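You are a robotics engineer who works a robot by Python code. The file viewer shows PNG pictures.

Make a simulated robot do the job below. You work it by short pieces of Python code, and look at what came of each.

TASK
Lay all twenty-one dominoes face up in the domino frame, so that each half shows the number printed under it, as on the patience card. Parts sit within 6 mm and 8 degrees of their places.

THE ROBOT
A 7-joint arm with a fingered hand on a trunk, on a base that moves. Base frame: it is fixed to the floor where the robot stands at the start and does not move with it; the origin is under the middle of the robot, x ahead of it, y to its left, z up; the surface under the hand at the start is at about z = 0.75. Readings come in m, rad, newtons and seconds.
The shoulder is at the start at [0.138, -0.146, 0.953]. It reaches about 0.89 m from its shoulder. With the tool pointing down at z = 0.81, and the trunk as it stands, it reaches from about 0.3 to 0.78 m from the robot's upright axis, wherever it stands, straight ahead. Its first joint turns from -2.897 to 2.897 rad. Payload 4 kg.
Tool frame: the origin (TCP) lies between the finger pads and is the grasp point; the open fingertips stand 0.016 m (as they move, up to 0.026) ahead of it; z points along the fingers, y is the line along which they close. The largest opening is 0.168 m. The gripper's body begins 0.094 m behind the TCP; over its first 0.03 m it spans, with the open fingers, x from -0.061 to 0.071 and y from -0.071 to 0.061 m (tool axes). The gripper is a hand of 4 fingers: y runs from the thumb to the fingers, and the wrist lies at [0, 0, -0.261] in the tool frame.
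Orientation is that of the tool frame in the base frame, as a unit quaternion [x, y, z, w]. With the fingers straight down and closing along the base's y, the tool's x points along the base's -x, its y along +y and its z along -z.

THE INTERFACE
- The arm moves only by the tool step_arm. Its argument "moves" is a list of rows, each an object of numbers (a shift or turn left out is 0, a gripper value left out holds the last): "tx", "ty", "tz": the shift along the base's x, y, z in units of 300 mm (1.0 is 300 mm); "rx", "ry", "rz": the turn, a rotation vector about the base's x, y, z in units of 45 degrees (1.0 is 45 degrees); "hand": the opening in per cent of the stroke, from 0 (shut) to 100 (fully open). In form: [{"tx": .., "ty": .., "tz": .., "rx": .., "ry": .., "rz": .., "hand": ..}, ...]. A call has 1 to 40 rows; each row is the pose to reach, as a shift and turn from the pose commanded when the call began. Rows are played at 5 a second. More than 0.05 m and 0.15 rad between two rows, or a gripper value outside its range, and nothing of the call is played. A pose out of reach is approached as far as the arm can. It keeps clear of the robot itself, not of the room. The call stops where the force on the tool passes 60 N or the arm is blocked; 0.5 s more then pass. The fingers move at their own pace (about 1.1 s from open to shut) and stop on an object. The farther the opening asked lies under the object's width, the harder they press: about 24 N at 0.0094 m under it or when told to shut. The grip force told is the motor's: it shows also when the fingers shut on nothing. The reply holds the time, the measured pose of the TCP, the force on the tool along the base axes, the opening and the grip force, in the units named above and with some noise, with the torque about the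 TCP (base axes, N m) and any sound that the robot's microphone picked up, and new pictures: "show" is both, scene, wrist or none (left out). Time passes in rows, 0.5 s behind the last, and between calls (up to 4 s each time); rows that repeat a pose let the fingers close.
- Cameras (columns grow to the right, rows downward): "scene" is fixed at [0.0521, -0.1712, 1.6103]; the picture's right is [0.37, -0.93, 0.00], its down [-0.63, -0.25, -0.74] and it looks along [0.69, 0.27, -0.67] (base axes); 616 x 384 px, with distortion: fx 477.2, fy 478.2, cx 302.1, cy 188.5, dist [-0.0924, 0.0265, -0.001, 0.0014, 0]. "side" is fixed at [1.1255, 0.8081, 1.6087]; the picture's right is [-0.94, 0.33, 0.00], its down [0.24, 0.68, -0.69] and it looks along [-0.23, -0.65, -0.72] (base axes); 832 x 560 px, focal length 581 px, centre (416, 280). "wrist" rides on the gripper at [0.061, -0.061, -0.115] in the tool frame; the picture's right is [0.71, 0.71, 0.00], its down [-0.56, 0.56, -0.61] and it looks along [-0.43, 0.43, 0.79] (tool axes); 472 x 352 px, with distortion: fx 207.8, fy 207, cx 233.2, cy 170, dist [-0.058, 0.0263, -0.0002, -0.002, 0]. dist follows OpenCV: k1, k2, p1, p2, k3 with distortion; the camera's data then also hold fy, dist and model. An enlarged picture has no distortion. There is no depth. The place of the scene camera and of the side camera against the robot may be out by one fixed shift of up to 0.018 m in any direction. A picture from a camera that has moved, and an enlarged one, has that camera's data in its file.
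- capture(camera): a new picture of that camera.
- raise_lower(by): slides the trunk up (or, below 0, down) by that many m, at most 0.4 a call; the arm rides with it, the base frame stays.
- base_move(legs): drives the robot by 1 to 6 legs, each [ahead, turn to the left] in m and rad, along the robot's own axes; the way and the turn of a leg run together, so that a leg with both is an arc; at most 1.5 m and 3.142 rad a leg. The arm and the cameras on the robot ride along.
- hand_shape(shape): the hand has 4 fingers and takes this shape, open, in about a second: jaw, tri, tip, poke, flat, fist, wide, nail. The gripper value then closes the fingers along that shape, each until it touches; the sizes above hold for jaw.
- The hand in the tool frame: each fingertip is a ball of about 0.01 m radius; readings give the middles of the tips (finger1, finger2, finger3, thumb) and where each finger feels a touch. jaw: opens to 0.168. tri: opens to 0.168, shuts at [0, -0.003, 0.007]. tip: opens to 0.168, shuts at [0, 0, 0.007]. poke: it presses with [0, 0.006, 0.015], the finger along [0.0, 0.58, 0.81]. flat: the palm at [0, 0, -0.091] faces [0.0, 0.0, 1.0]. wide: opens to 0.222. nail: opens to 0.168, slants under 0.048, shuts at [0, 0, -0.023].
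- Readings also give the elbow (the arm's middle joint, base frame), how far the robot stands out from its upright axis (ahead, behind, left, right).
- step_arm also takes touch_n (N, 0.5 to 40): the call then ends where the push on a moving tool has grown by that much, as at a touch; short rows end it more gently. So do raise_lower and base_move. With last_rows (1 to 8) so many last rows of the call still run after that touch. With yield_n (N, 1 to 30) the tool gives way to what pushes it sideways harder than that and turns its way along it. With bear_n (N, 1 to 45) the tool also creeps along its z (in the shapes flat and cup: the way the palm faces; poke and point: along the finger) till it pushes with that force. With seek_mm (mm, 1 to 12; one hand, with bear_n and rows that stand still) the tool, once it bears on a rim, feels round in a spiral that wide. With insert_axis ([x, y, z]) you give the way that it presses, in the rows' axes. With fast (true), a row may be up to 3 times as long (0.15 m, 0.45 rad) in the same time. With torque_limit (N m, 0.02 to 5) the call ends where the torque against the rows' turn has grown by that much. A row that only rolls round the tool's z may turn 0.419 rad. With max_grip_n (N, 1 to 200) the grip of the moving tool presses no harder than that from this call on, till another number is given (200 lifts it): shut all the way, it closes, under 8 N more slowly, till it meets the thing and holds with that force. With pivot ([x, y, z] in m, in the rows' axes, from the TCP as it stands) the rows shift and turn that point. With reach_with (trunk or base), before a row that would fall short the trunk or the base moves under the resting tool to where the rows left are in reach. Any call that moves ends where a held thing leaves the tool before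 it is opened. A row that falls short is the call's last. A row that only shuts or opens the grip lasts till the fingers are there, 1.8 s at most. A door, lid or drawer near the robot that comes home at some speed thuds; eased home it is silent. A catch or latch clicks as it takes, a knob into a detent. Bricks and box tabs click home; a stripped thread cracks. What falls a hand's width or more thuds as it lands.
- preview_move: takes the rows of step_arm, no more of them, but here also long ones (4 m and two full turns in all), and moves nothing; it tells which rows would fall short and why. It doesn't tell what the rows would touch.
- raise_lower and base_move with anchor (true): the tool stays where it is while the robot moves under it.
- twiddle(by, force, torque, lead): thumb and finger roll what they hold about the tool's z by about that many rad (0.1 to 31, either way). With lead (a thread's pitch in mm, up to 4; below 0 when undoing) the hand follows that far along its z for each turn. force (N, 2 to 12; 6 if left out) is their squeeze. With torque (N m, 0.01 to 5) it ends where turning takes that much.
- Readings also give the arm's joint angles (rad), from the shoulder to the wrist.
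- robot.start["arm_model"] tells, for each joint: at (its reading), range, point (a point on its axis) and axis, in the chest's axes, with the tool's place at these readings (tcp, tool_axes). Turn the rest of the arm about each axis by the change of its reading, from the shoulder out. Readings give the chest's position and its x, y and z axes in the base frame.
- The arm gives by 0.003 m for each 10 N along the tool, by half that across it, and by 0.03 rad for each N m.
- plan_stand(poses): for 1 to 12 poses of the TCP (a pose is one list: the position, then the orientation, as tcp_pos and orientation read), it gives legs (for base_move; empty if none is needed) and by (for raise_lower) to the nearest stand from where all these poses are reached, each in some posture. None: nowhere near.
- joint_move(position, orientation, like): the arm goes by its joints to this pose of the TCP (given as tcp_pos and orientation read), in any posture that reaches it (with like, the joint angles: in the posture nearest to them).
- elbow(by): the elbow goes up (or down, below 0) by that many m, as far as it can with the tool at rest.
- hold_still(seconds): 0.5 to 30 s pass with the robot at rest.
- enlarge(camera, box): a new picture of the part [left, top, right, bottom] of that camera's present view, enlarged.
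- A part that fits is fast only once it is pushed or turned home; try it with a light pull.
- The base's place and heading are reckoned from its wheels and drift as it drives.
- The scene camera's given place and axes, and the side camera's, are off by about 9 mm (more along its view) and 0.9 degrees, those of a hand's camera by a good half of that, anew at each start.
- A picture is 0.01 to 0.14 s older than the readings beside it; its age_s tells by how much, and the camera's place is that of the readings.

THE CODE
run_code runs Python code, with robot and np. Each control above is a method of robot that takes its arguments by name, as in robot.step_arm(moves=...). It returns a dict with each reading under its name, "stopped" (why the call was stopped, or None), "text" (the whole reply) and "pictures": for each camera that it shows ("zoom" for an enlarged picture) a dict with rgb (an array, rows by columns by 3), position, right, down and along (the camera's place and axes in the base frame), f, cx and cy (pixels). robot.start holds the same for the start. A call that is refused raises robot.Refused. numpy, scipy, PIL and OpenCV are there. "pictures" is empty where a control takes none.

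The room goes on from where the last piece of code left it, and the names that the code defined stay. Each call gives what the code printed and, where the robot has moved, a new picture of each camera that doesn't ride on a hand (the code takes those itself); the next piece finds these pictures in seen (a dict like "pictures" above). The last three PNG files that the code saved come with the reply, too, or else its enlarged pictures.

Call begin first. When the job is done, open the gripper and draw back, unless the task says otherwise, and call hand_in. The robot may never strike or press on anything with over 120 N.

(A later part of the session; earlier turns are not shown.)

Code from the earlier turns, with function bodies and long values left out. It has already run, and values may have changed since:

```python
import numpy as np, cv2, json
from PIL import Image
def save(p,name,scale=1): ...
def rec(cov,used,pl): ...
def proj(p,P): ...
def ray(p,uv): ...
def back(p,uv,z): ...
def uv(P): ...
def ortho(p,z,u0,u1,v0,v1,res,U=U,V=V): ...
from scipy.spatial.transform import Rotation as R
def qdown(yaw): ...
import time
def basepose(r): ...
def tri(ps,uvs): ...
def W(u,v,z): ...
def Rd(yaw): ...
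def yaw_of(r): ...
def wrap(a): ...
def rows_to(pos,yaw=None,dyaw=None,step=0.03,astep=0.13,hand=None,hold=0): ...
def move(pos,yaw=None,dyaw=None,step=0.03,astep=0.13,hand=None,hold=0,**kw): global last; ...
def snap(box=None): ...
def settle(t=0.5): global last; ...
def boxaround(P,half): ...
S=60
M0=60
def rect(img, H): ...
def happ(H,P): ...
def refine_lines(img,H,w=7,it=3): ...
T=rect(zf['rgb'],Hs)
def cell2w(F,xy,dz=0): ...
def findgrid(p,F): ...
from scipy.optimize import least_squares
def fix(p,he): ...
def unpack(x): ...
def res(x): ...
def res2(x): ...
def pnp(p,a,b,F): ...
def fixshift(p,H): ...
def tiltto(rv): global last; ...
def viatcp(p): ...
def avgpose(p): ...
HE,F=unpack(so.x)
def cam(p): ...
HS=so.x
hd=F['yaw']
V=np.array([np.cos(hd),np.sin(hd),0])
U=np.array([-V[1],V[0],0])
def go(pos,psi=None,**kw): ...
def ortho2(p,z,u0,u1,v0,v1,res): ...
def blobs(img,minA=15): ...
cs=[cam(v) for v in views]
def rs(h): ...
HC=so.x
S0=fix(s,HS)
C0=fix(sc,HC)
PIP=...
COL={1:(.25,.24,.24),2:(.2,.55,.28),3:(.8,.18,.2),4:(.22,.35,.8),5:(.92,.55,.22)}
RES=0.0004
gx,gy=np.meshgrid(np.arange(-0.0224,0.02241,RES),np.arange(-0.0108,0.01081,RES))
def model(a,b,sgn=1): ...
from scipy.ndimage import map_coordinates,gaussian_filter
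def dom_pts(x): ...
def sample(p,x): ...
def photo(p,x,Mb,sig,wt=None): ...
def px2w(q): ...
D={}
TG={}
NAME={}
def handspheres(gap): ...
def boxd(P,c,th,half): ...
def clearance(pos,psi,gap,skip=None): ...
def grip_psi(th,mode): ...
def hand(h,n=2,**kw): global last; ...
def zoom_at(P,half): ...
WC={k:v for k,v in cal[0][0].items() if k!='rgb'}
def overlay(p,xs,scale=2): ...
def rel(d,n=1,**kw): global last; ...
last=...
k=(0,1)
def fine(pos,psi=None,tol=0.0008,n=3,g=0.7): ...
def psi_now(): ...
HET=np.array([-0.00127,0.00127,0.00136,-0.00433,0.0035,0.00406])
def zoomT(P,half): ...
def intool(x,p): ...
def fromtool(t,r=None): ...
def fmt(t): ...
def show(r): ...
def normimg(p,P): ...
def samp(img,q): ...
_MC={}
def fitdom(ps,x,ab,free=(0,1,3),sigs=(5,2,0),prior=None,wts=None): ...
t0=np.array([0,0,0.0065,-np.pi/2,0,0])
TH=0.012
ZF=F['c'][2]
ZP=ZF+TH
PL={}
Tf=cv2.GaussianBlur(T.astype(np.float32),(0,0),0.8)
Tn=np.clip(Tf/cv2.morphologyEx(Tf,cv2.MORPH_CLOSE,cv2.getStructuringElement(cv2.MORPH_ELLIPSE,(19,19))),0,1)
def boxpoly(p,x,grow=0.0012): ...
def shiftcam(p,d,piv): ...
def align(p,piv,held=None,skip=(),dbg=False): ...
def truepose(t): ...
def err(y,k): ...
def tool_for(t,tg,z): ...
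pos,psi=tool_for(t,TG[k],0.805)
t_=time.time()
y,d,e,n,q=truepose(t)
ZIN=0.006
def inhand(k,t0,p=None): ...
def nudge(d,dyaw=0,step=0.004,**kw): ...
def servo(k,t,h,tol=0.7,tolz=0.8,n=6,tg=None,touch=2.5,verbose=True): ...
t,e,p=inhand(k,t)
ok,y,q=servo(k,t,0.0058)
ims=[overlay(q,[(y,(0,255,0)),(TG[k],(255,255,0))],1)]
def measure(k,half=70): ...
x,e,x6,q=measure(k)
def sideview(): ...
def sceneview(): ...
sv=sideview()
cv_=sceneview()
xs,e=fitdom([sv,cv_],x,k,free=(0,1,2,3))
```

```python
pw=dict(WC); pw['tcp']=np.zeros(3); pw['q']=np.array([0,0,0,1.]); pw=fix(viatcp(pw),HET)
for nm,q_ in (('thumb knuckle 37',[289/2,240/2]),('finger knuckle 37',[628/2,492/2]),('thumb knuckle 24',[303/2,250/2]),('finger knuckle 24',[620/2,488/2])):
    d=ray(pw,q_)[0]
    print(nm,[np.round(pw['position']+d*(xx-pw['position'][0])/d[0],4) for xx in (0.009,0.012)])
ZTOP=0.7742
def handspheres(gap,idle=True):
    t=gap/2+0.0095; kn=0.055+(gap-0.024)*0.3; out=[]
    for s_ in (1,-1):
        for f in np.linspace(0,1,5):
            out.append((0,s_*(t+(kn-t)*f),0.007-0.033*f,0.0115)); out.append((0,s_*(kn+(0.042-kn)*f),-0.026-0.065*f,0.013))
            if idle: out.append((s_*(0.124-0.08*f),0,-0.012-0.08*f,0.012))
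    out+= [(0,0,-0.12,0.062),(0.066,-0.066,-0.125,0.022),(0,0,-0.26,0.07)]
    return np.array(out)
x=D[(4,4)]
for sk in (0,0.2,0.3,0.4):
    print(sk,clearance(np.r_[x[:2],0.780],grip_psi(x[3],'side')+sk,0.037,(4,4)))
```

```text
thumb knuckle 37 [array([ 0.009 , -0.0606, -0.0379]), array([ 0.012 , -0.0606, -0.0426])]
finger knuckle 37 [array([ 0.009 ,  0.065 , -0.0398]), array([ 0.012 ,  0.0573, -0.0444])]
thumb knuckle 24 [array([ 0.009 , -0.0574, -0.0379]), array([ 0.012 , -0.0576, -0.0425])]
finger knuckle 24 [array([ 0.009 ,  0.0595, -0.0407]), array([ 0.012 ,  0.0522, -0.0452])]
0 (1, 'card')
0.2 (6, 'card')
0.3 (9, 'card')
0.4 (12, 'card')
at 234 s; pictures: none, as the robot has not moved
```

```python
def handspheres(gap,idle=True):
    t=gap/2+0.0095; kn=0.0575+(gap-0.024)*0.25; out=[]
    for s_ in (1,-1):
        for f in np.linspace(0,1,6):
            out.append((0,s_*(t+(kn-t)*f),0.007-0.046*f,0.0115)); out.append((0,s_*(kn+(0.042-kn)*f),-0.039-0.055*f,0.013))
            if idle: out.append((s_*(0.124-0.08*f),0,-0.012-0.08*f,0.012))
    out+= [(0,0,-0.12,0.062),(0.066,-0.066,-0.125,0.022),(0,0,-0.26,0.07)]
    return np.array(out)
for kk in D: D[kk][2]=ZTOP
def psirange(P):
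    d=uv(np.array(P))[0]-np.array([0.75,0.207,0]); az=np.arctan2(d[0],d[1])
    c=-1.553+az   # rough; the first link's share widens the margin
    return c-2.55,c+2.85
def choose(k,mode,tg=None,gap=None,skew=0,flip=None):
    x=D[k]; tg=TG[k] if tg is None else tg; lo,hi=psirange(x[:3]); opts=[]
    b=wrap(x[3]-hd+(np.pi/2 if mode=='end' else 0))+skew
    for m in range(-3,3):
        ps=b+m*np.pi
        if not lo<ps<hi: continue
        for add in ((0,np.pi) if k[0]==k[1] else (0,)):
            pp=wrap(ps+tg[3]+add-x[3]+1.5)-1.5
            if not -3.9<pp<1.0: continue
            c=clearance(np.r_[x[:2],0.780],ps,gap,k)
            opts.append((abs(pp-ps)*0.3+abs(ps-(lo+hi)/2)*0.5+abs(pp+1.5)*0.3-min(c[0],8)*0.3,ps,pp,add,c))
    opts.sort(key=lambda o:o[0]); return opts
def travel(pos,psi,zs=0.85,step=0.03,astep=0.13,hand=None):
    p0=np.array(last['tcp_pos'])
    if p0[2]<zs-0.01: go([p0[0],p0[1],zs],step=min(step,0.02))
    a=uv(p0)[0]; b=uv(np.array(pos))[0]
    # do the turning well away from the card
    mid=W((a[0]+b[0])/2,min((a[1]+b[1])/2,0.70),zs)
    if max(a[1],b[1])>0.72:
        if a[1]>0.72: go(W(a[0],0.72,zs),step=step,hand=hand)
        go(W(b[0],min(b[1],0.72),zs),psi,step=step,astep=astep,hand=hand)
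        if b[1]>0.72: go([pos[0],pos[1],zs],psi,step=step)
    else: go([pos[0],pos[1],zs],psi,step=step,astep=astep,hand=hand)
IM=[]
def flush(name='a.png'):
    global IM
    if IM:
        ims=[cv2.resize(i,(472,351)) for i in IM[-8:]]
        while len(ims)>4 and len(ims)%4: ims.append(ims[0]*0)
        Image.fromarray(np.vstack([np.hstack(ims[i:i+4]) for i in range(0,len(ims),4)])).save(name)
    IM=[]
def look(k,half=55):
    x=D[k]; p=zoomT(x[:3],half); x2,e=fitdom(p,x,k)
    if e>0.075 or np.linalg.norm(x2[:2]-x[:2])>0.006 or abs(x2[3]-x[3])>0.12:
        IM.append(overlay(p,[(x,(255,255,0)),(x2,(255,0,0))],1)); flush(); raise RuntimeError(f'domino {k} not where expected {fmt(x2-x)} {e}')
    D[k]=x2; return x2,p
def pick(k,mode,margin=0.013,tg=None,skew=0,shift=0.0,lift=0.0008,grip=2,minclear=1,opt=0):
    global ZIN
    gap=(0.048 if mode=='end' else 0.024)+margin
    o=choose(k,mode,tg,gap,skew)[opt]; _,psi,pp,add,c=o; print('pick',k,mode,'psi',round(psi,2),'->',round(pp,2),'clear',c)
    assert c[0]>=minclear
    if add and tg is None: TG[k][3]=wrap(TG[k][3]+np.pi)
    x=D[k]; rel0=x[3]-psi; travel(x[:3],psi,hand=50); go(np.r_[x[:2],0.83],psi,hold=1); settle()
    x,p=look(k); hand(gap/1.68*1000,3); settle()
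    def aim(x,z): return np.r_[x[:2],z]+Rd(hd+x[3]-rel0).apply([0,shift,0]),x[3]-rel0
    go(*aim(x,0.80),step=0.008,touch_n=3); settle(); x,p=look(k)
    for i in range(2):
        t=intool(x,p)
        if np.hypot(t[0],t[1]+shift)<0.0018: break
        go(*aim(x,0.80),step=0.008,touch_n=3); settle(); x,p=look(k)
    go(*aim(x,0.784),step=0.004,touch_n=2.5); settle()
    if last['tcp_pos'][2]>0.7865: 
        x,p=look(k); IM.append(overlay(p,[(x,(0,255,0))],1)); flush(); raise RuntimeError('stopped high')
    for i in range(4):
        x,p=look(k); t=intool(x,p)
        if abs(t[0])<0.001 and abs(t[1]+shift)<0.002 or i==3: break
        a,b=aim(x,0.784); nudge((a-last['tcp_pos'])*0.75,(b-psi_now())*0.75,touch_n=2.5); settle()
    rows=rows_to(np.array(last['tcp_pos'])+[0,0,-0.010],dyaw=0,step=0.0015)
    globals()['last']=robot.step_arm(moves=rows,touch_n=2.0); assert last['stopped'], 'no mat felt'
    settle(); zt=last['tcp_pos'][2]
    if lift: rel([0,0,lift]); settle()
    x,p=look(k); t=intool(x,p); IM.append(overlay(p,[(x,(0,255,0))],1))
    dz=last['tcp_pos'][2]-zt; ZIN=0.006+dz
    print('  mat at tcp z',zt,'lift',round(dz*1000,1),fmt(t))
    hand(0,3,max_grip_n=grip); settle()
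    print('  gap',last['finger_gap'],last['grip_force'],last.get('touch'))
    nudge([0,0,0.012],step=0.003); nudge([0,0,0.035],step=0.008); settle()
    t[2]=ZIN; t[1]=(last['fingertips'][1][1]+last['fingertips'][3][1])/2
    t,e,p=inhand(k,t); xf,ef=fitdom(p,fromtool(t),k,free=range(6),sigs=(0,))
    print('  held',fmt(t),round(e,3),'free z',round(intool(xf,p)[2]*1000,1),'gap',last['finger_gap'],'idle z',last['fingertips'][0][2]); IM.append(overlay(p,[(fromtool(t),(0,255,0))],1))
    if e>0.075 or not last.get('touch'): flush(); raise RuntimeError('not held')
    D.pop(k); return t,pp
k=(4,4); t,pp=pick(k,'side'); flush()
```

```text
pick (4, 4) side psi -1.23 -> 0.0 clear (6, 'card')
  mat at tcp z 0.7797 lift 1.3 xyz [ 0.9 -0.5  6.8] ypr [ 0.2  0.2 -0. ]
  gap 0.0213 2.1 [None, [0.0006, 0.0126, 0.0068], None, [0.0003, -0.0122, 0.0069]]
  held xyz [ 1.3 -0.2  5.3] ypr [ 0.1 -0.3 -0.3] 0.048 free z 4.8 gap 0.0213 idle z -0.0084
at 255 s; pictures: scene, side, a.png
```

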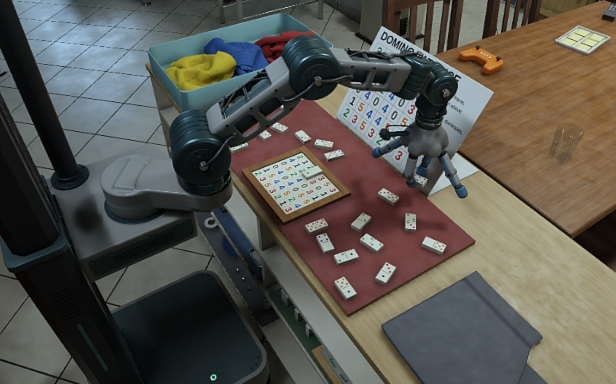

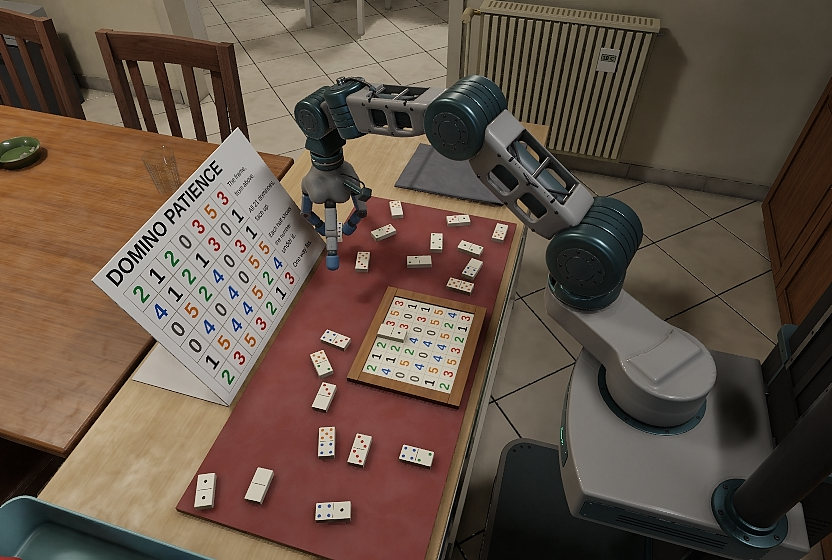

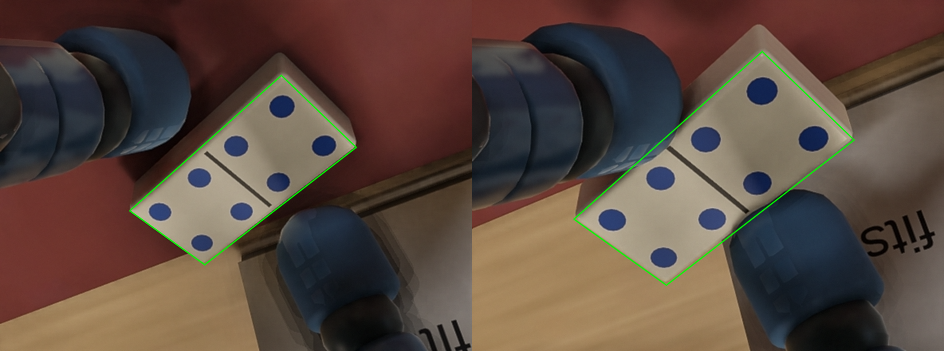

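```python
sv=sideview(); cv_=sceneview(); x=PL[(0,1)]
xs,e=fitdom([sv,cv_],x,(0,1),free=(0,1,2,3)); print('both',err(xs,(0,1)),e,'top above floor',xs[2]-ZF)
zr=fix(robot.enlarge(camera='scene',box=[295,195,415,305])['pictures']['zoom'],HC)
zs_=fix(robot.enlarge(camera='side',box=[400,205,515,300])['pictures']['zoom'],HS)
for kk in [(5,5),(0,4),(1,2),(2,2),(0,2),(1,5),(1,3)]:
    xs,e=fitdom([zs_,zr],D[kk],kk,free=(0,1,2,3)); print(kk,round(xs[2],4),round(e,3))
for v in cs:
    xs,e=fitdom(v,D[(2,4)],(2,4),free=(0,1,2,3)); print(round(xs[2],4),e)
xs,e=fitdom(cs,D[(2,4)],(2,4),free=(0,1,2,3)); print(round(xs[2],4),e)
save(sv,'b.png')
```

```text
both (array([ 0.25991691, -0.69239685,  0.06293684]), np.float64(-0.5159241925775563)) 0.030707948095379373 top above floor 0.01193706316475962
(5, 5) 0.7736 0.071
(0, 4) 0.7736 0.048
(1, 2) 0.7736 0.046
(2, 2) 0.7735 0.056
(0, 2) 0.7737 0.045
(1, 5) 0.7735 0.051
(1, 3) 0.7736 0.053
0.7773 0.024228844027495623
0.777 0.023764320724299643
0.7784 0.021528666561256977
0.7752 0.05495197884521742
at 255 s; pictures: b.png
```

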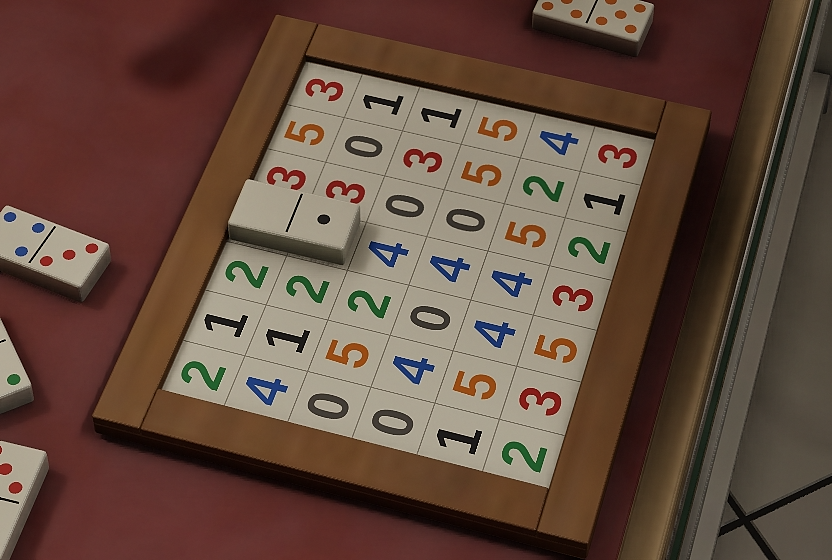

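```python
ZTOP=0.7736
for kk in D: D[kk][2]=ZTOP
def dortho(p,x,res=0.0001,L=0.03,Wd=0.018):
    a,b=np.meshgrid(np.arange(-L,L+res/2,res),np.arange(-Wd,Wd+res/2,res)); Rm=R.from_euler('ZYX',x[3:6]).as_matrix()
    q=proj(p,x[:3]+a[...,None]*Rm[:,0]+b[...,None]*Rm[:,1]).astype(np.float32)
    return cv2.remap(np.asarray(p['rgb']).astype(np.uint8),q[...,0],q[...,1],cv2.INTER_CUBIC)
ims=[]
for kk,camn,H_,c0 in (((4,5),'side',HS,S0),((2,4),'side',HS,S0),((1,4),'side',HS,S0),((5,5),'scene',HC,C0)):
    c=proj(c0,D[kk][:3]); pz=fix(robot.enlarge(camera=camn,box=[int(c[0]-45),int(c[1]-30),int(c[0]+45),int(c[1]+30)])['pictures']['zoom'],H_)
    xs,e=fitdom(pz,D[kk],kk); I=dortho(pz,xs); ims.append(I)
    g=I.astype(float).min(2); g=g/np.median(g[100:260,100:500]); m=(g<0.65).astype(np.uint8); m[:72]=0;m[-72:]=0;m[:,:72]=0;m[:,-72:]=0
    n,l,st,ce=cv2.connectedComponentsWithStats(m)
    print(kk,[(round((ce[i][0]-300)/10,2),round((ce[i][1]-180)/10,2),round(np.sqrt(st[i,4]/np.pi)/10,2),st[i,3]/10) for i in range(1,n) if st[i,4]>300])
for I in ims:
    for a in (-240,240): I[:,300+a]=(0,255,0)
    for a in (-120,120): I[180+a]=(0,255,0)
Image.fromarray(np.vstack([np.hstack(ims[:2]),np.hstack(ims[2:])])).save('a.png')
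```

```text
(4, 5) [(np.float64(-0.04), np.float64(-0.01), np.float64(2.61), np.float64(21.0)), (np.float64(-19.48), np.float64(-6.81), np.float64(2.6), np.float64(5.3)), (np.float64(-5.91), np.float64(-6.81), np.float64(2.61), np.float64(5.2)), (np.float64(5.89), np.float64(-6.8), np.float64(2.66), np.float64(5.3)), (np.float64(19.47), np.float64(-6.8), np.float64(2.66), np.float64(5.3)), (np.float64(12.68), np.float64(-0.02), np.float64(2.66), np.float64(5.3)), (np.float64(19.48), np.float64(6.77), np.float64(2.66), np.float64(5.4)), (np.float64(-19.49), np.float64(6.77), np.float64(2.6), np.float64(5.3)), (np.float64(-5.91), np.float64(6.78), np.float64(2.61), np.float64(5.3)), (np.float64(5.88), np.float64(6.78), np.float64(2.66), np.float64(5.3))]
(2, 4) [(np.float64(-0.05), np.float64(-0.03), np.float64(2.59), np.float64(21.1)), (np.float64(-19.52), np.float64(-6.83), np.float64(2.63), np.float64(5.3)), (np.float64(5.84), np.float64(-6.83), np.float64(2.61), np.float64(5.3)), (np.float64(19.42), np.float64(-6.83), np.float64(2.6), np.float64(5.2)), (np.float64(-5.96), np.float64(6.75), np.float64(2.64), np.float64(5.4)), (np.float64(5.83), np.float64(6.75), np.float64(2.61), np.float64(5.2)), (np.float64(19.41), np.float64(6.75), np.float64(2.61), np.float64(5.2))]
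(1, 4) [(np.float64(-0.07), np.float64(-0.04), np.float64(2.56), np.float64(21.0)), (np.float64(5.81), np.float64(-6.84), np.float64(2.61), np.float64(5.3)), (np.float64(19.42), np.float64(-6.85), np.float64(2.59), np.float64(5.3)), (np.float64(-12.76), np.float64(-0.04), np.float64(2.65), np.float64(5.3)), (np.float64(5.85), np.float64(6.75), np.float64(2.59), np.float64(5.3)), (np.float64(19.39), np.float64(6.75), np.float64(2.61), np.float64(5.2))]
(5, 5) [(np.float64(-0.05), np.float64(-0.08), np.float64(2.58), np.float64(21.1)), (np.float64(-19.5), np.float64(-6.8), np.float64(2.65), np.float64(5.3)), (np.float64(-5.9), np.float64(-6.79), np.float64(2.66), np.float64(5.3)), (np.float64(5.87), np.float64(-6.79), np.float64(2.66), np.float64(5.3)), (np.float64(19.44), np.float64(-6.8), np.float64(2.68), np.float64(5.4)), (np.float64(12.66), np.float64(-0.0), np.float64(2.67), np.float64(5.4)), (np.float64(-12.71), np.float64(-0.02), np.float64(2.64), np.float64(5.3)), (np.float64(-19.49), np.float64(6.77), np.float64(2.62), np.float64(5.2)), (np.float64(-5.91), np.float64(6.78), np.float64(2.63), np.float64(5.3)), (np.float64(5.86), np.float64(6.78), np.float64(2.63), np.float64(5.3)), (np.float64(19.46), np.float64(6.77), np.float64(2.67), np.float64(5.3))]
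at 255 s; pictures: a.png
```

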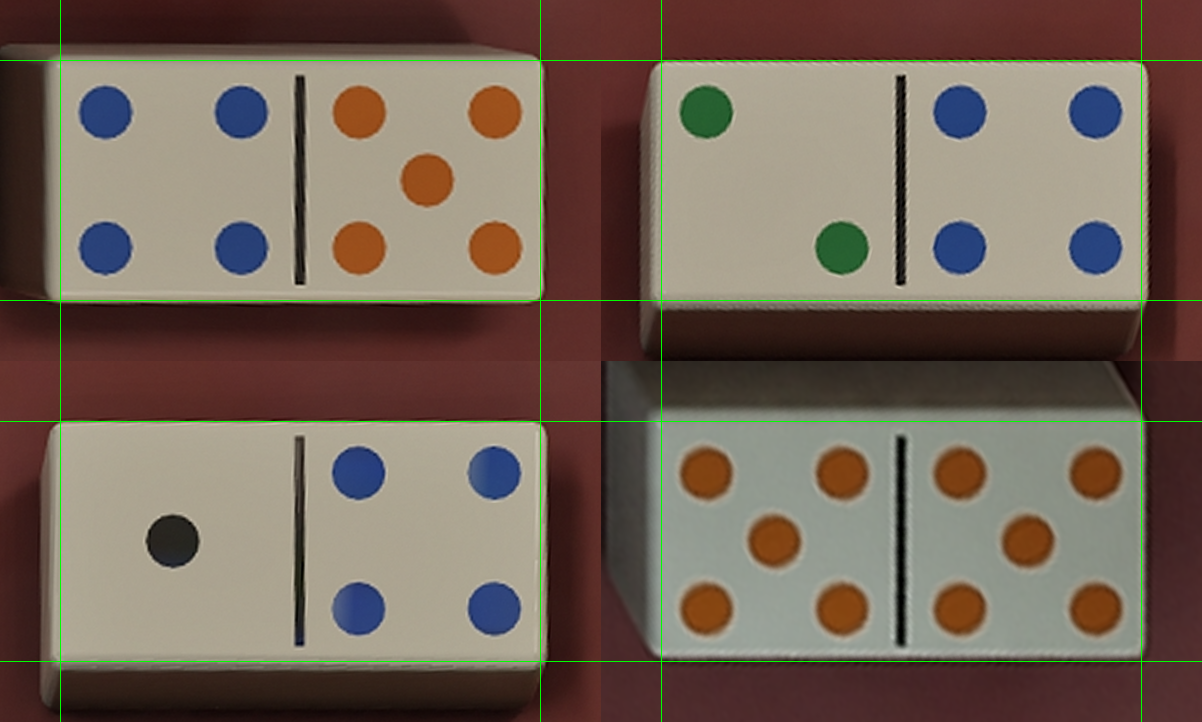

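```python
def model(a,b,sgn=-1):
    ss=4; X,Y=np.meshgrid((np.arange(gx.shape[1]*ss)-(ss-1)/2)*RES/ss+gx[0,0],(np.arange(gx.shape[0]*ss)-(ss-1)/2)*RES/ss+gy[0,0])
    im=np.ones(X.shape+(3,))
    im[(abs(X)<0.0005)&(abs(Y)<0.01045)]=0.12
    for n,cx in ((a,-0.01268),(b,0.01268)):
        for px,py in PIP[n]: im[(X-cx-px*0.00679)**2+(Y-sgn*py*0.00679)**2<0.00262**2]=COL[n]
    return cv2.resize(im,gx.shape[::-1],interpolation=cv2.INTER_AREA)
_MC={kk:model(*kk) for kk in TG}
def inhand(k,t0,p=None):
    t0=np.array(t0); t0[2]=ZIN
    if p is None: p=zoomT(fromtool(t0)[:3],45)
    x,e=fitdom(p,fromtool(t0),k,free=range(6),prior=np.array([.01,.01,.0004,.3,.05,.05])); return intool(x,p),e,p
AIM={}
def aimpose(k):
    tg=TG[k].copy(); du,dv=AIM.get(k,(0,0)); tg[:3]+=(du*U+dv*V)/1000; return tg
def approach(k,t,pp,hhi=0.016):
    tg=aimpose(k); pp=pp+wrap(tg[3]-t[3]-hd-pp); off=Rd(hd+pp).apply(t[:3]); pos=tg[:3]-off
    travel(pos,pp,step=0.02,astep=0.1); go(pos+[0,0,hhi+0.003],pp,step=0.008,touch_n=3); settle()
    t2,e,p=inhand(k,t); print('  in hand',fmt(t2),round(e,3))
    assert e<0.075 and np.abs(t2[4:]).max()<0.12
    ok,y,q=servo(k,t2,hhi,tol=0.8,tolz=2,n=4,tg=tg); return t2
def lower(k,t,h,tol=0.6):
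    tg=aimpose(k)
    ok,y,q=servo(k,t,max(h,0.003),tol=tol,tolz=0.8,n=7,tg=tg)
    t2,e,p=inhand(k,t); print('  in hand',fmt(t2),round(e,3))
    if np.abs(t2[:2]-t[:2]).max()>0.0008 or np.abs(t2[3:]-t[3:]).max()>0.04 or not ok:
        IM.append(overlay(q,[(y,(0,255,0)),(tg,(255,255,0))],1)); flush(); raise RuntimeError('domino shifted in the hand or no convergence')
    if h<0.003:
        ok,y,q=servo(k,t,h,tol=0.9,tolz=0.9,n=3,tg=tg,touch=2)
    IM.append(overlay(q,[(y,(0,255,0)),(tg,(255,255,0))],1)); return y
def release(k,mode,op=0.007):
    hand(((0.048 if mode=='end' else 0.024)+op)/1.68*1000,2); settle()
    nudge([0,0,0.015],step=0.005); nudge([0,0,0.025],step=0.012); hand(45); settle()
    x,e,x6,q=measure(k); ee=err(x,k); print('PLACED',k,'off target (u,v mm)',np.round(-ee[0][:2],1),'deg',round(-ee[1],1),'fit',round(e,3),'free dz/tilt',round((x6[2]-x[2])*1000,1),np.round(np.degrees(x6[4:]),1))
    PL[k]=x; IM.append(overlay(q,[(x,(0,255,0)),(TG[k],(255,255,0))],1))
    if np.abs(ee[0][:2]).max()>2.5 or abs(ee[1])>3.5 or e>0.07 or abs(x6[2]-x[2])>0.0025: flush(); raise RuntimeError('check placement')
t=approach(k,t,pp); y=lower(k,t,0.0012); release(k,'side'); flush()
```

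```text
in hand xyz [0.2 1.  7.5] ypr [ 0.1 -0.3 -0.3] 0.054
  servo [ 0.  -0.9 -1.6] 0.6 fit 0.048 16793 [ 0.2  0.  -0.2] [False, 8, False, 7]
  servo [-0.3  0.  -0.5] 0.0 fit 0.048 16967 [-0.9  0.2 -0.2] [False, 6, False, 7]
  servo [ -0.3   0.  -13.5] 0.0 fit 0.049 17026 [-0.9  0.2 -0.2] [False, 6, False, 7]
  servo [0.2 0.4 0.5] 0.0 fit 0.044 15377 [0.2 0.  1.5] [False, 8, False, 8]
  in hand xyz [0.4 0.9 7.3] ypr [ 0.1 -0.  -0.3] 0.051
  servo [ 0.2  0.4 -1.3] 0.0 fit 0.049 16332 [0.2 0.  1.5] [False, 8, False, 8]
  servo [0.4 0.5 0.8] -0.5 fit 0.052 16847 [-0.2 -0.4  0.1] [False, 7, False, 7]
PLACED (4, 4) off target (u,v mm) [-0.8 -0.6] deg 0.6 fit 0.04 free dz/tilt -0.5 [-0.3 -0.3]
at 273 s; pictures: scene, side, a.png
```

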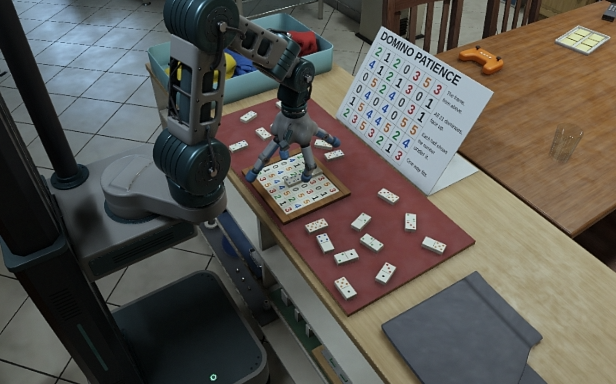

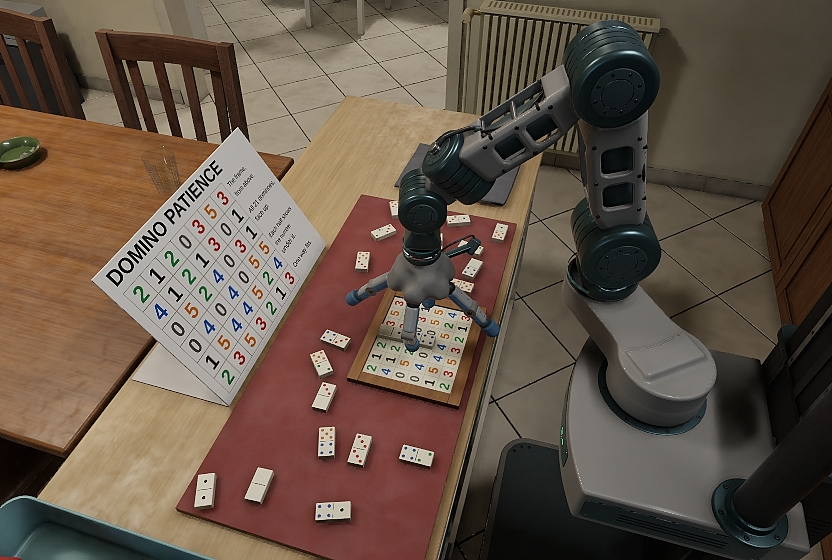

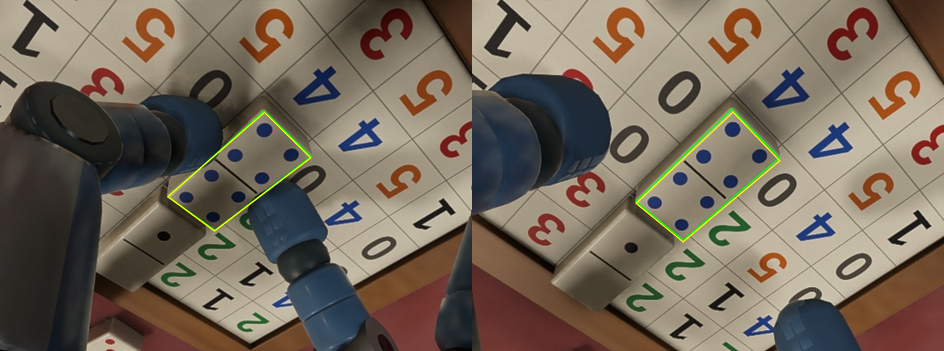

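```python
def put(k,t,pp,tg,mode):
    pp=pp+wrap(tg[3]-t[3]-hd-pp); off=Rd(hd+pp).apply(t[:3]); pos=tg[:3]-off
    c=clearance(pos,pp,(0.048 if mode=='end' else 0.024)+0.008); print('  put clear',c); assert c[0]>=2
    travel(pos,pp,step=0.02,astep=0.1); go(pos+[0,0,0.02],pp,step=0.008,touch_n=3); settle(); go(pos+[0,0,0.005],pp,step=0.004,touch_n=2.5); settle()
    nudge([0,0,-0.009],step=0.0015,touch_n=1.8); settle()
    hand(((0.048 if mode=='end' else 0.024)+0.008)/1.68*1000,2); settle(); D[k]=fromtool(t); D[k][2]=ZTOP; D[k][4:]=0
    nudge([0,0,0.015],step=0.005); nudge([0,0,0.035],step=0.012); hand(45); settle()
    x,p=look(k); IM.append(overlay(p,[(x,(0,255,0))],1)); print('  put at',uv(x[:3]))
k=(2,5); p=zoomT(D[k][:3],80)
sv2=fix(robot.enlarge(camera='side',box=[290,320,370,420])['pictures']['zoom'],HS)
for kk in [(2,5),(3,4),(0,3)]:
    xs,e=fitdom(sv2,D[kk],kk); print(kk,fmt(xs-D[kk]),round(e,3)); D[kk]=xs
tg=D[k].copy(); tg[:3]=W(0.625,0.745,ZTOP)
t,pp=pick(k,'side',tg=tg,margin=0.011); put(k,t,pp,tg,'side'); flush()
```

```text
(2, 5) xyz [ 4.1 -0.2  0. ] ypr [0.8 0.  0. ] 0.023
(3, 4) xyz [-0.4 -1.2  0. ] ypr [-0.  0.  0.] 0.025
(0, 3) xyz [-0.2 -0.9  0. ] ypr [0.1 0.  0. ] 0.02
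pick (2, 5) side psi -0.83 -> -0.83 clear (8, (3, 4))
  mat at tcp z 0.7793 lift 1.0 xyz [-1.3 -0.3  6.7] ypr [ 0.2 -0.   0.3]
  gap 0.0194 2.1 [None, [-0.0005, 0.0134, 0.0069], None, [0.0008, -0.011, 0.0073]]
  held xyz [-1.7  1.   7.7] ypr [ 0.2  0.4 -0.1] 0.051 free z 7.7 gap 0.0194 idle z -0.0077
  put clear (5, 'frame')
STOP stopped in row 7: the force on the tool changed by as much as was asked; the commanded pose now lies on the row's line, as far along as the tool got
  put at [[0.625 0.743 0.774]]
at 309 s; pictures: scene, side, a.png
```

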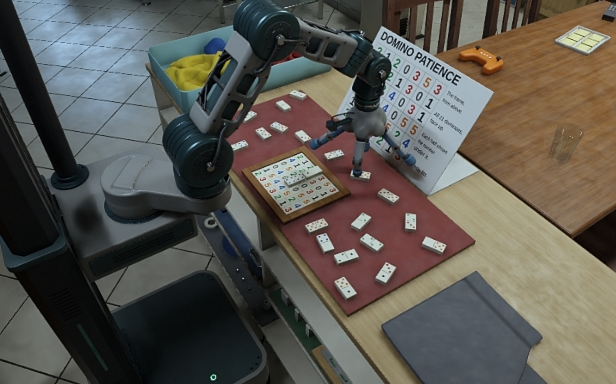

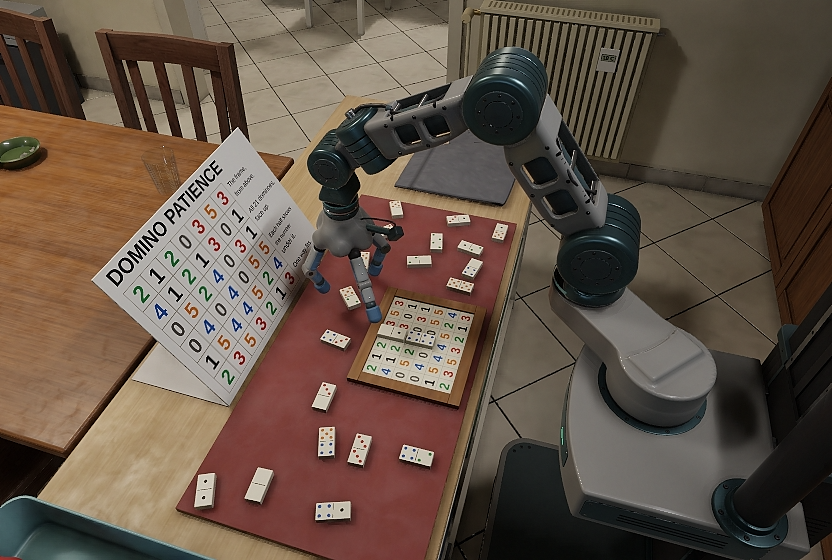

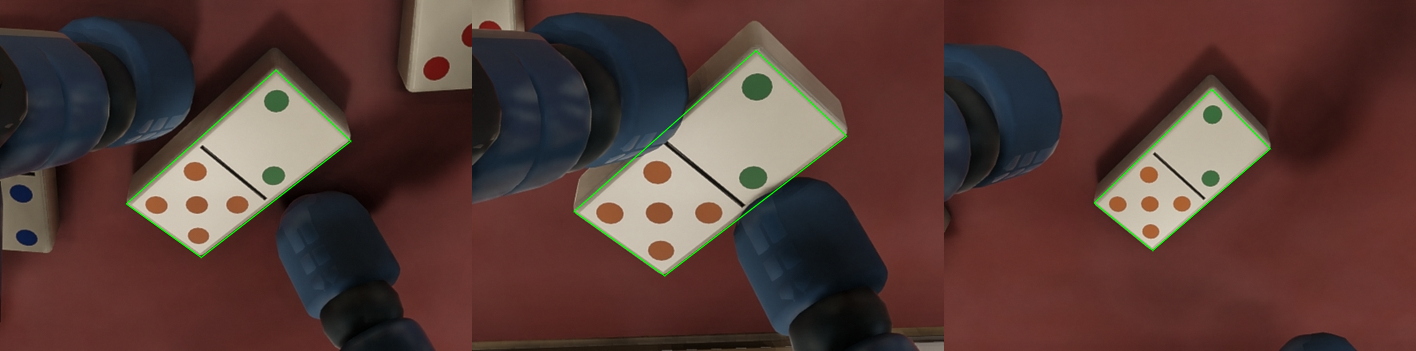

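```python
def handspheres(gap,idle=True):
    t=gap/2+0.0095; kn=0.0575+(gap-0.024)*0.25; out=[]
    for s_ in (1,-1):
        for f in np.linspace(0,1,6):
            out.append((0,s_*(t+(kn-t)*f),0.007-0.046*f,0.0115)); out.append((0,s_*(kn+(0.042-kn)*f),-0.039-0.055*f,0.013))
            out.append((s_*(0.124-0.08*f),0,-0.012-0.08*f,0.012))
        out.append((s_*0.117,0,-0.007,0.010))
    out+= [(0,0,-0.12,0.062),(0.066,-0.066,-0.125,0.022),(0,0,-0.26,0.07)]
    return np.array(out)
def clearance(pos,psi,gap,skip=None,full=False):
    hs=handspheres(gap); P=pos+hs[:,:3]@Rd(hd+psi).as_matrix().T; rr=hs[:,3]; out={}
    for k,x in list(D.items())+list(PL.items()):
        if k!=skip: out[k]=(boxd(P,x[:3]-[0,0,0.006],x[3],np.array([.0246,.0123,.006]))-rr).min()
    out['tub']=(boxd(P,W(1.143+0.15,0.75,0.79),hd,np.array([0.27,0.15,0.05]))-rr).min()
    out['floor']=(boxd(P,F['c']-[0,0,0.005],hd,np.array([0.099,0.112,0.005]))-rr).min()
    out['rim']=min([(boxd(P,F['c']+s_*0.089*V,hd,np.array([0.010,0.112,0.0048]))-rr).min() for s_ in(1,-1)]+[(boxd(P,F['c']+s_*0.102*U,hd,np.array([0.099,0.010,0.0048]))-rr).min() for s_ in(1,-1)])
    q=np.c_[P@U,P@V,P[:,2]]; e1=np.array([0,0.148,0.264]); Ln=np.linalg.norm(e1); e1/=Ln; o=np.array([0.483,0.857,0.75])
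    cp=o+np.clip((q-o)[:,:1],0,0.42)*[1,0,0]+np.clip((q-o)@e1,0,Ln)[:,None]*e1
    out['card']=(np.linalg.norm(q-cp,axis=1)-rr).min()
    ks=sorted(out,key=out.get)
    if full: return [(k,int(round(out[k]*1000))) for k in ks[:3]]
    return int(round(out[ks[0]]*1000)),ks[0]
MODE=dict(q='side',f='side',o='side',s='side')
def report():
    for n,k in NAME.items():
        if k in D:
            m=MODE.get(n,'end'); x=D[k]; print(n,k,m,clearance(np.r_[x[:2],0.780],grip_psi(x[3],m),(0.061 if m=='end' else 0.037),k,True))
report()
k=(3,4); t,pp=pick(k,'side',minclear=0); t=approach(k,t,pp); y=lower(k,t,0.0012); release(k,'side'); flush()
```

```text
a (1, 2) end [((5, 5), 3), ((2, 2), 8), ((0, 4), 18)]
b (2, 2) end [((0, 2), 0), ((2, 3), 6), ((1, 5), 12)]
d (3, 3) end [((2, 4), 4), ((1, 4), 26), ((4, 5), 29)]
e (3, 5) end [('card', -7), ((0, 2), 3), ((2, 5), 20)]
f (1, 4) side [((0, 0), 15), ((3, 3), 30), ((4, 5), 35)]
g (0, 3) end [((4, 5), 10), ('rim', 12), ('floor', 12)]
h (1, 1) end [((0, 0), 16), ('tub', 21), ((4, 5), 43)]
i (0, 5) end [((2, 3), 11), ((1, 3), 38), ((2, 2), 68)]
j (0, 2) end [('rim', 1), ('floor', 5), ((2, 2), 20)]
l (0, 0) end [((1, 4), 3), ((1, 1), 17), ('tub', 45)]
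m (0, 4) end [((5, 5), -8), ((1, 2), -7), ((2, 2), 13)]
n (5, 5) end [((1, 2), 3), ('floor', 5), ((4, 4), 9)]
o (1, 5) side [((0, 4), 9), ((1, 3), 24), ((1, 2), 33)]
p (4, 5) end [((0, 3), 4), ((2, 4), 10), ((3, 3), 21)]
q (3, 4) side [('floor', 5), ('card', 11), ('rim', 27)]
r (2, 5) end [('rim', 20), ('floor', 22), ((0, 2), 25)]
s (2, 4) side [((4, 5), 9), ((3, 3), 11), ('rim', 47)]
t (2, 3) end [((0, 2), 3), ((0, 5), 21), ((3, 5), 31)]
u (1, 3) end [((0, 4), 7), ((1, 2), 8), ((1, 5), 32)]
pick (3, 4) side psi -0.14 -> 0.0 clear (5, 'floor')
Traceback (most recent call last):
  File "code47", line 30, in <module>
    k=(3,4); t,pp=pick(k,'side',minclear=0); t=approach(k,t,pp); y=lower(k,t,0.0012); release(k,'side'); flush()
                  ~~~~^^^^^^^^^^^^^^^^^^^^^
  File "code42", line 69, in pick
    x,p=look(k); t=intool(x,p)
        ~~~~^^^
  File "code42", line 49, in look
    IM.append(overlay(p,[(x,(255,255,0)),(x2,(255,0,0))],1)); flush(); raise RuntimeError(f'domino {k} not where expected {fmt(x2-x)} {e}')
                                                                       ^^^^^^^^^^^^^^^^^^^^^^^^^^^^^^^^^^^^^^^^^^^^^^^^^^^^^^^^^^^^^^^^^^^^
RuntimeError: domino (3, 4) not where expected xyz [-0.6 -0.7  0. ] ypr [-0.1  0.   0. ] 0.07661345891394969
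at 321 s; pictures: scene, side, a.png
```

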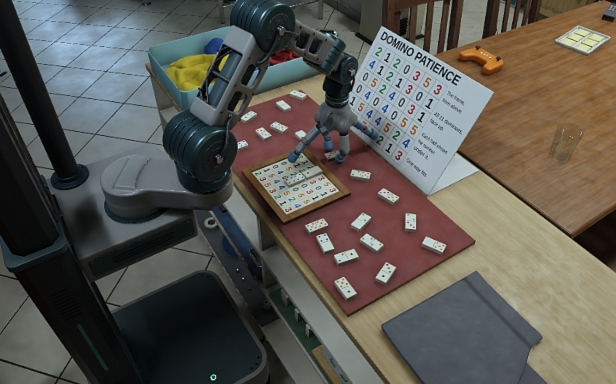

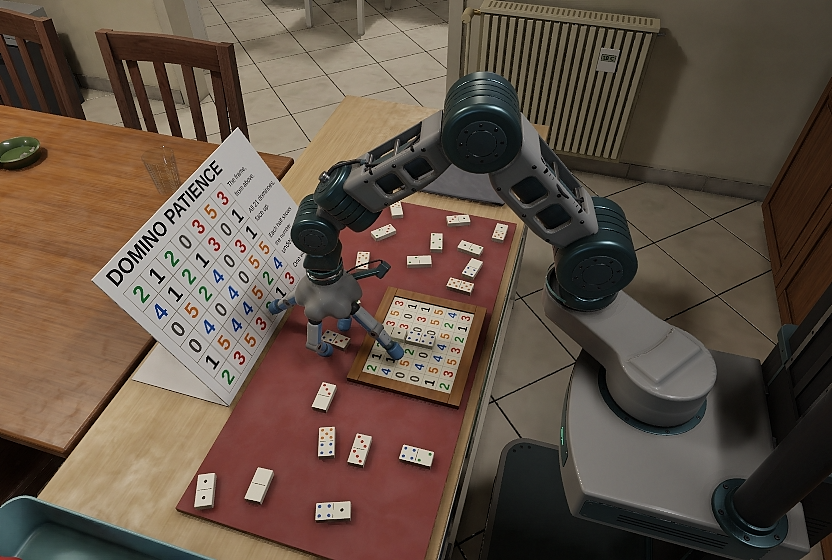

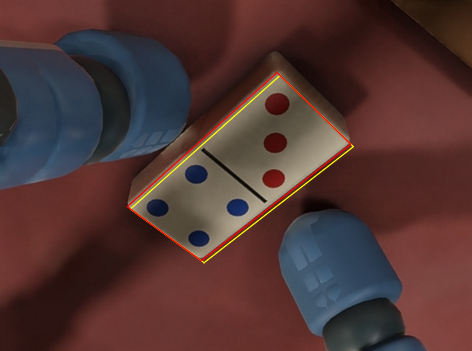

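```python
import inspect
def look(k,half=55):
    x=D[k]; p=zoomT(x[:3],half); x2,e=fitdom(p,x,k)
    if e>0.10 or np.linalg.norm(x2[:2]-x[:2])>0.006 or abs(wrap(x2[3]-x[3]))>0.12:
        IM.append(overlay(p,[(x,(255,255,0)),(x2,(255,0,0))],1)); flush(); raise RuntimeError(f'domino {k} not where expected {fmt(x2-x)} {e}')
    D[k]=x2; return x2,p
def pick(k,mode,margin=0.013,tg=None,skew=0,shift=0.0,lift=0.0008,grip=2,minclear=0,opt=0):
    global ZIN,last
    gap=(0.048 if mode=='end' else 0.024)+margin
    o=choose(k,mode,tg,gap,skew)[opt]; _,psi,pp,add,c=o; print('pick',k,mode,'psi',round(psi,2),'->',round(pp,2),'clear',c)
    assert c[0]>=minclear
    if add and tg is None: TG[k][3]=wrap(TG[k][3]+np.pi)
    x=D[k]; rel0=x[3]-psi; travel(x[:3],psi,hand=50); go(np.r_[x[:2],0.83],psi,hold=1); settle()
    x,p=look(k); hand(gap/1.68*1000,3); settle()
    def aim(x,z): return np.r_[x[:2],z]+Rd(hd+x[3]-rel0).apply([0,shift,0]),x[3]-rel0
    go(*aim(x,0.80),step=0.008,touch_n=3); settle(); x,p=look(k)
    for i in range(2):
        t=intool(x,p)
        if np.hypot(t[0],t[1]+shift)<0.0018: break
        go(*aim(x,0.80),step=0.008,touch_n=3); settle(); x,p=look(k)
    go(*aim(x,0.784),step=0.004,touch_n=2.5); settle()
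    if last['tcp_pos'][2]>0.7875: 
        x,p=look(k); IM.append(overlay(p,[(x,(0,255,0))],1)); flush(); raise RuntimeError('stopped high')
    for i in range(4):
        x,p=look(k); t=intool(x,p)
        if abs(t[0])<0.001 and abs(t[1]+shift)<0.002 or i==3: break
        a,b=aim(x,0.784); nudge((a-last['tcp_pos'])*0.75,(b-psi_now())*0.75,touch_n=2.5); settle()
    rows=rows_to(np.array(last['tcp_pos'])+[0,0,-0.012],dyaw=0,step=0.0015)
    last=robot.step_arm(moves=rows,touch_n=2.0); assert last['stopped'], 'no mat felt'
    settle(); zt=last['tcp_pos'][2]; assert zt<0.7825, zt
    if lift: rel([0,0,lift]); settle()
    x,p=look(k); t=intool(x,p)
    dz=last['tcp_pos'][2]-zt; ZIN=0.0063+dz
    hand(0,3,max_grip_n=grip); settle()
    nudge([0,0,0.012],step=0.003); nudge([0,0,0.035],step=0.008); settle()
    t[2]=ZIN; t[1]=(last['fingertips'][1][1]+last['fingertips'][3][1])/2
    t,e,p=inhand(k,t)
    print('  mat',zt,'lift',round(dz*1000,1),'held',fmt(t),round(e,3),'gap',last['finger_gap'],'idle z',last['fingertips'][0][2]); IM.append(overlay(p,[(fromtool(t),(0,255,0))],1))
    if e>0.10 or not last.get('touch'): flush(); raise RuntimeError('not held')
    D.pop(k); return t,pp
def approach(k,t,pp,hhi=0.016):
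    tg=aimpose(k); pp=pp+wrap(tg[3]-t[3]-hd-pp); off=Rd(hd+pp).apply(t[:3]); pos=tg[:3]-off
    travel(pos,pp,step=0.02,astep=0.1); go(pos+[0,0,hhi+0.003],pp,step=0.008,touch_n=3); settle()
    t2,e,p=inhand(k,t); print('  in hand',fmt(t2),round(e,3))
    assert e<0.10 and np.abs(t2[4:]).max()<0.12
    ok,y,q=servo(k,t2,hhi,tol=0.8,tolz=2,n=4,tg=tg,verbose=False); return t2
def release(k,mode,op=0.007):
    hand(((0.048 if mode=='end' else 0.024)+op)/1.68*1000,2); settle()
    nudge([0,0,0.015],step=0.005); nudge([0,0,0.025],step=0.012); hand(45); settle()
    x,e,x6,q=measure(k); ee=err(x,k); print('PLACED',k,'off target (u,v mm)',np.round(-ee[0][:2],1),'deg',round(-ee[1],1),'fit',round(e,3),'free dz/tilt',round((x6[2]-x[2])*1000,1),np.round(np.degrees(x6[4:]),1))
    PL[k]=x; IM.append(overlay(q,[(x,(0,255,0)),(TG[k],(255,255,0))],1))
    if np.abs(ee[0][:2]).max()>2.5 or abs(ee[1])>3.5 or e>0.09 or abs(x6[2]-x[2])>0.0025 or np.abs(x6[4:]).max()>0.07: flush(); raise RuntimeError('check placement')
nudge([0,0,0.015],step=0.004)
k=(3,4); t,pp=pick(k,'side'); t=approach(k,t,pp); y=lower(k,t,0.0012); release(k,'side'); flush()
```

```text
pick (3, 4) side psi -0.14 -> 0.0 clear (5, 'floor')
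  mat 0.7793 lift 2.0 held xyz [0.5 1.1 8. ] ypr [ 0.1 -0.5  0.6] 0.087 gap 0.0208 idle z -0.0087
  in hand xyz [0.4 1.2 8.1] ypr [ 0.3 -0.6  0.6] 0.066
  servo [ -0.    0.4 -13.1] 0.2 fit 0.068 14576 [-0.5 -0.7  0.2] [False, 7, False, 7]
  servo [0.7 0.4 0.2] -0.0 fit 0.063 14000 [-0.4  0.2  0.1] [False, 7, False, 7]
  servo [0.7 0.3 0.2] -0.0 fit 0.062 13927 [-0.3  0.2  0.1] [False, 7, False, 7]
  servo [-0.1 -0.4  0.3] -0.1 fit 0.064 14135 [-1.3 -0.3  0.4] [False, 8, False, 8]
  in hand xyz [0.4 1.2 8.1] ypr [ 0.2 -0.6  0.6] 0.062
  servo [-0.1 -0.4 -1.5] -0.1 fit 0.065 14144 [-1.3 -0.3  0.4] [False, 8, False, 8]
  servo [-0.6  0.5 -0.4] -0.1 fit 0.061 13591 [-0.2  0.1  1.1] [False, 7, False, 7]
PLACED (3, 4) off target (u,v mm) [ 0.4 -0.5] deg -0.0 fit 0.039 free dz/tilt -0.6 [-0.5 -0.5]
at 360 s; pictures: scene, side, a.png
```

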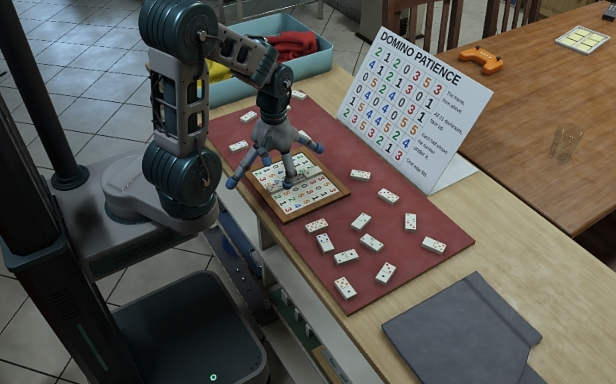

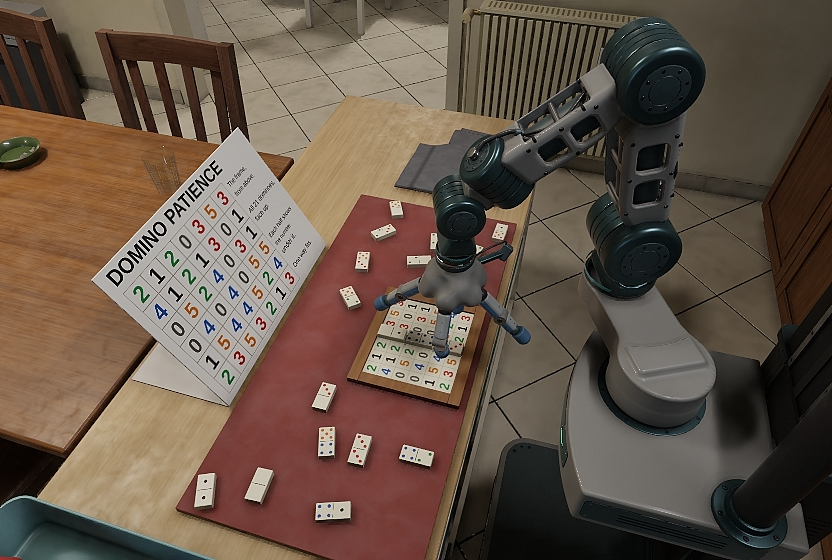

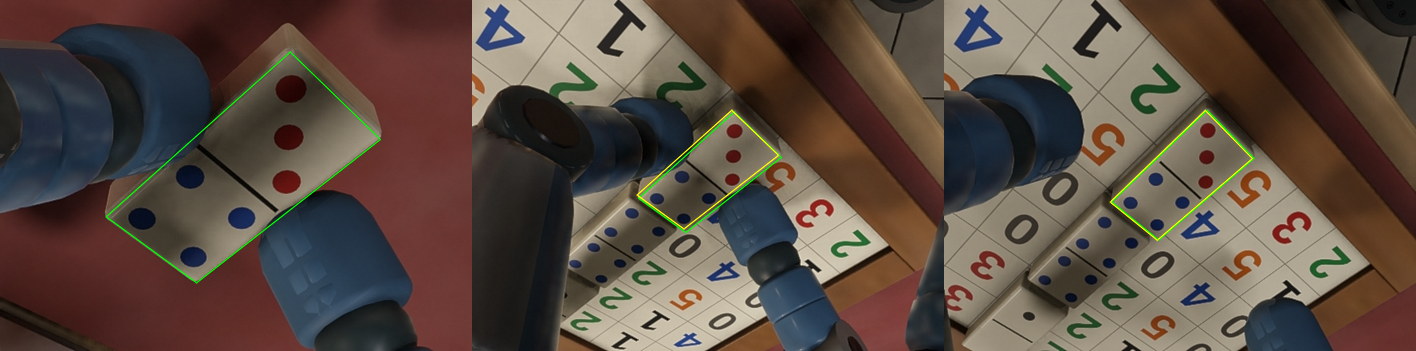

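```python
def relheight(k,t,mode,op=0.007):
    tg=aimpose(k); pp=psi_now(); pos=tg[:3]-Rd(hd+pp).apply(t[:3]); w=(0.048 if mode=='end' else 0.024)
    for h in np.arange(0.001,0.016,0.0002):
        cs_=[clearance(pos+[0,0,h-0.0003],pp,g,k) for g in (w-0.001,w+op)]
        if min(c[0] for c in cs_)>=1: break
    print('  release height',round(h*1000,1),cs_); return h
def do(n,**kw):
    global k,t,pp,y
    k=NAME[n]; m=MODE.get(n,'end'); t,pp=pick(k,m,**kw); t=approach(k,t,pp); h=relheight(k,t,m); assert h<0.0075; y=lower(k,t,h); release(k,m)
_servo=servo
def servo(*a,**kw):
    kw.setdefault('verbose',False); r_=_servo(*a,**kw); return r_
AIM={NAME['f']:(0.5,0),NAME['o']:(0.5,0),NAME['a']:(0.5,0.3),NAME['t']:(0.5,-0.3),NAME['i']:(0.9,0),NAME['m']:(0.9,0),NAME['n']:(-0.9,0),NAME['s']:(-0.5,0),NAME['u']:(-0.5,-0.3),NAME['e']:(-0.5,0.3),NAME['h']:(-0.7,0),NAME['g']:(-0.9,0)}
do('f'); do('o'); flush()
```

```text
pick (1, 4) side psi -2.79 -> -1.57 clear (15, (0, 0))
  mat 0.7805 lift 1.0 held xyz [0.1 0.5 7. ] ypr [-180.    -0.8    0.2] 0.038 gap 0.0219 idle z -0.0092
  in hand xyz [-0.1  0.5  7.3] ypr [179.9  -0.5   1. ] 0.032
Traceback (most recent call last):
  File "code49", line 10, in do
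    k=NAME[n]; m=MODE.get(n,'end'); t,pp=pick(k,m,**kw); t=approach(k,t,pp); h=relheight(k,t,m); assert h<0.0075; y=lower(k,t,h); release(k,m)
                                                           ~~~~~~~~^^^^^^^^
  File "code48", line 47, in approach
    ok,y,q=servo(k,t2,hhi,tol=0.8,tolz=2,n=4,tg=tg,verbose=False); return t2
           ~~~~~^^^^^^^^^^^^^^^^^^^^^^^^^^^^^^^^^^^^^^^^^^^^^^^^^
  File "code49", line 13, in servo
    kw.setdefault('verbose',False); r_=_servo(*a,**kw); return r_
                                       ~~~~~~^^^^^^^^^
  File "code39", line 14, in servo
    assert e<0.09 and np.abs(d[:3]).max()<0.005
           ^^^^^^^^^^^^^^^^^^^^^^^^^^^^^^^^^^^^
AssertionError
at 390 s; pictures: scene, side, 561_zoom.png, 566_zoom.png, 567_zoom.png
```

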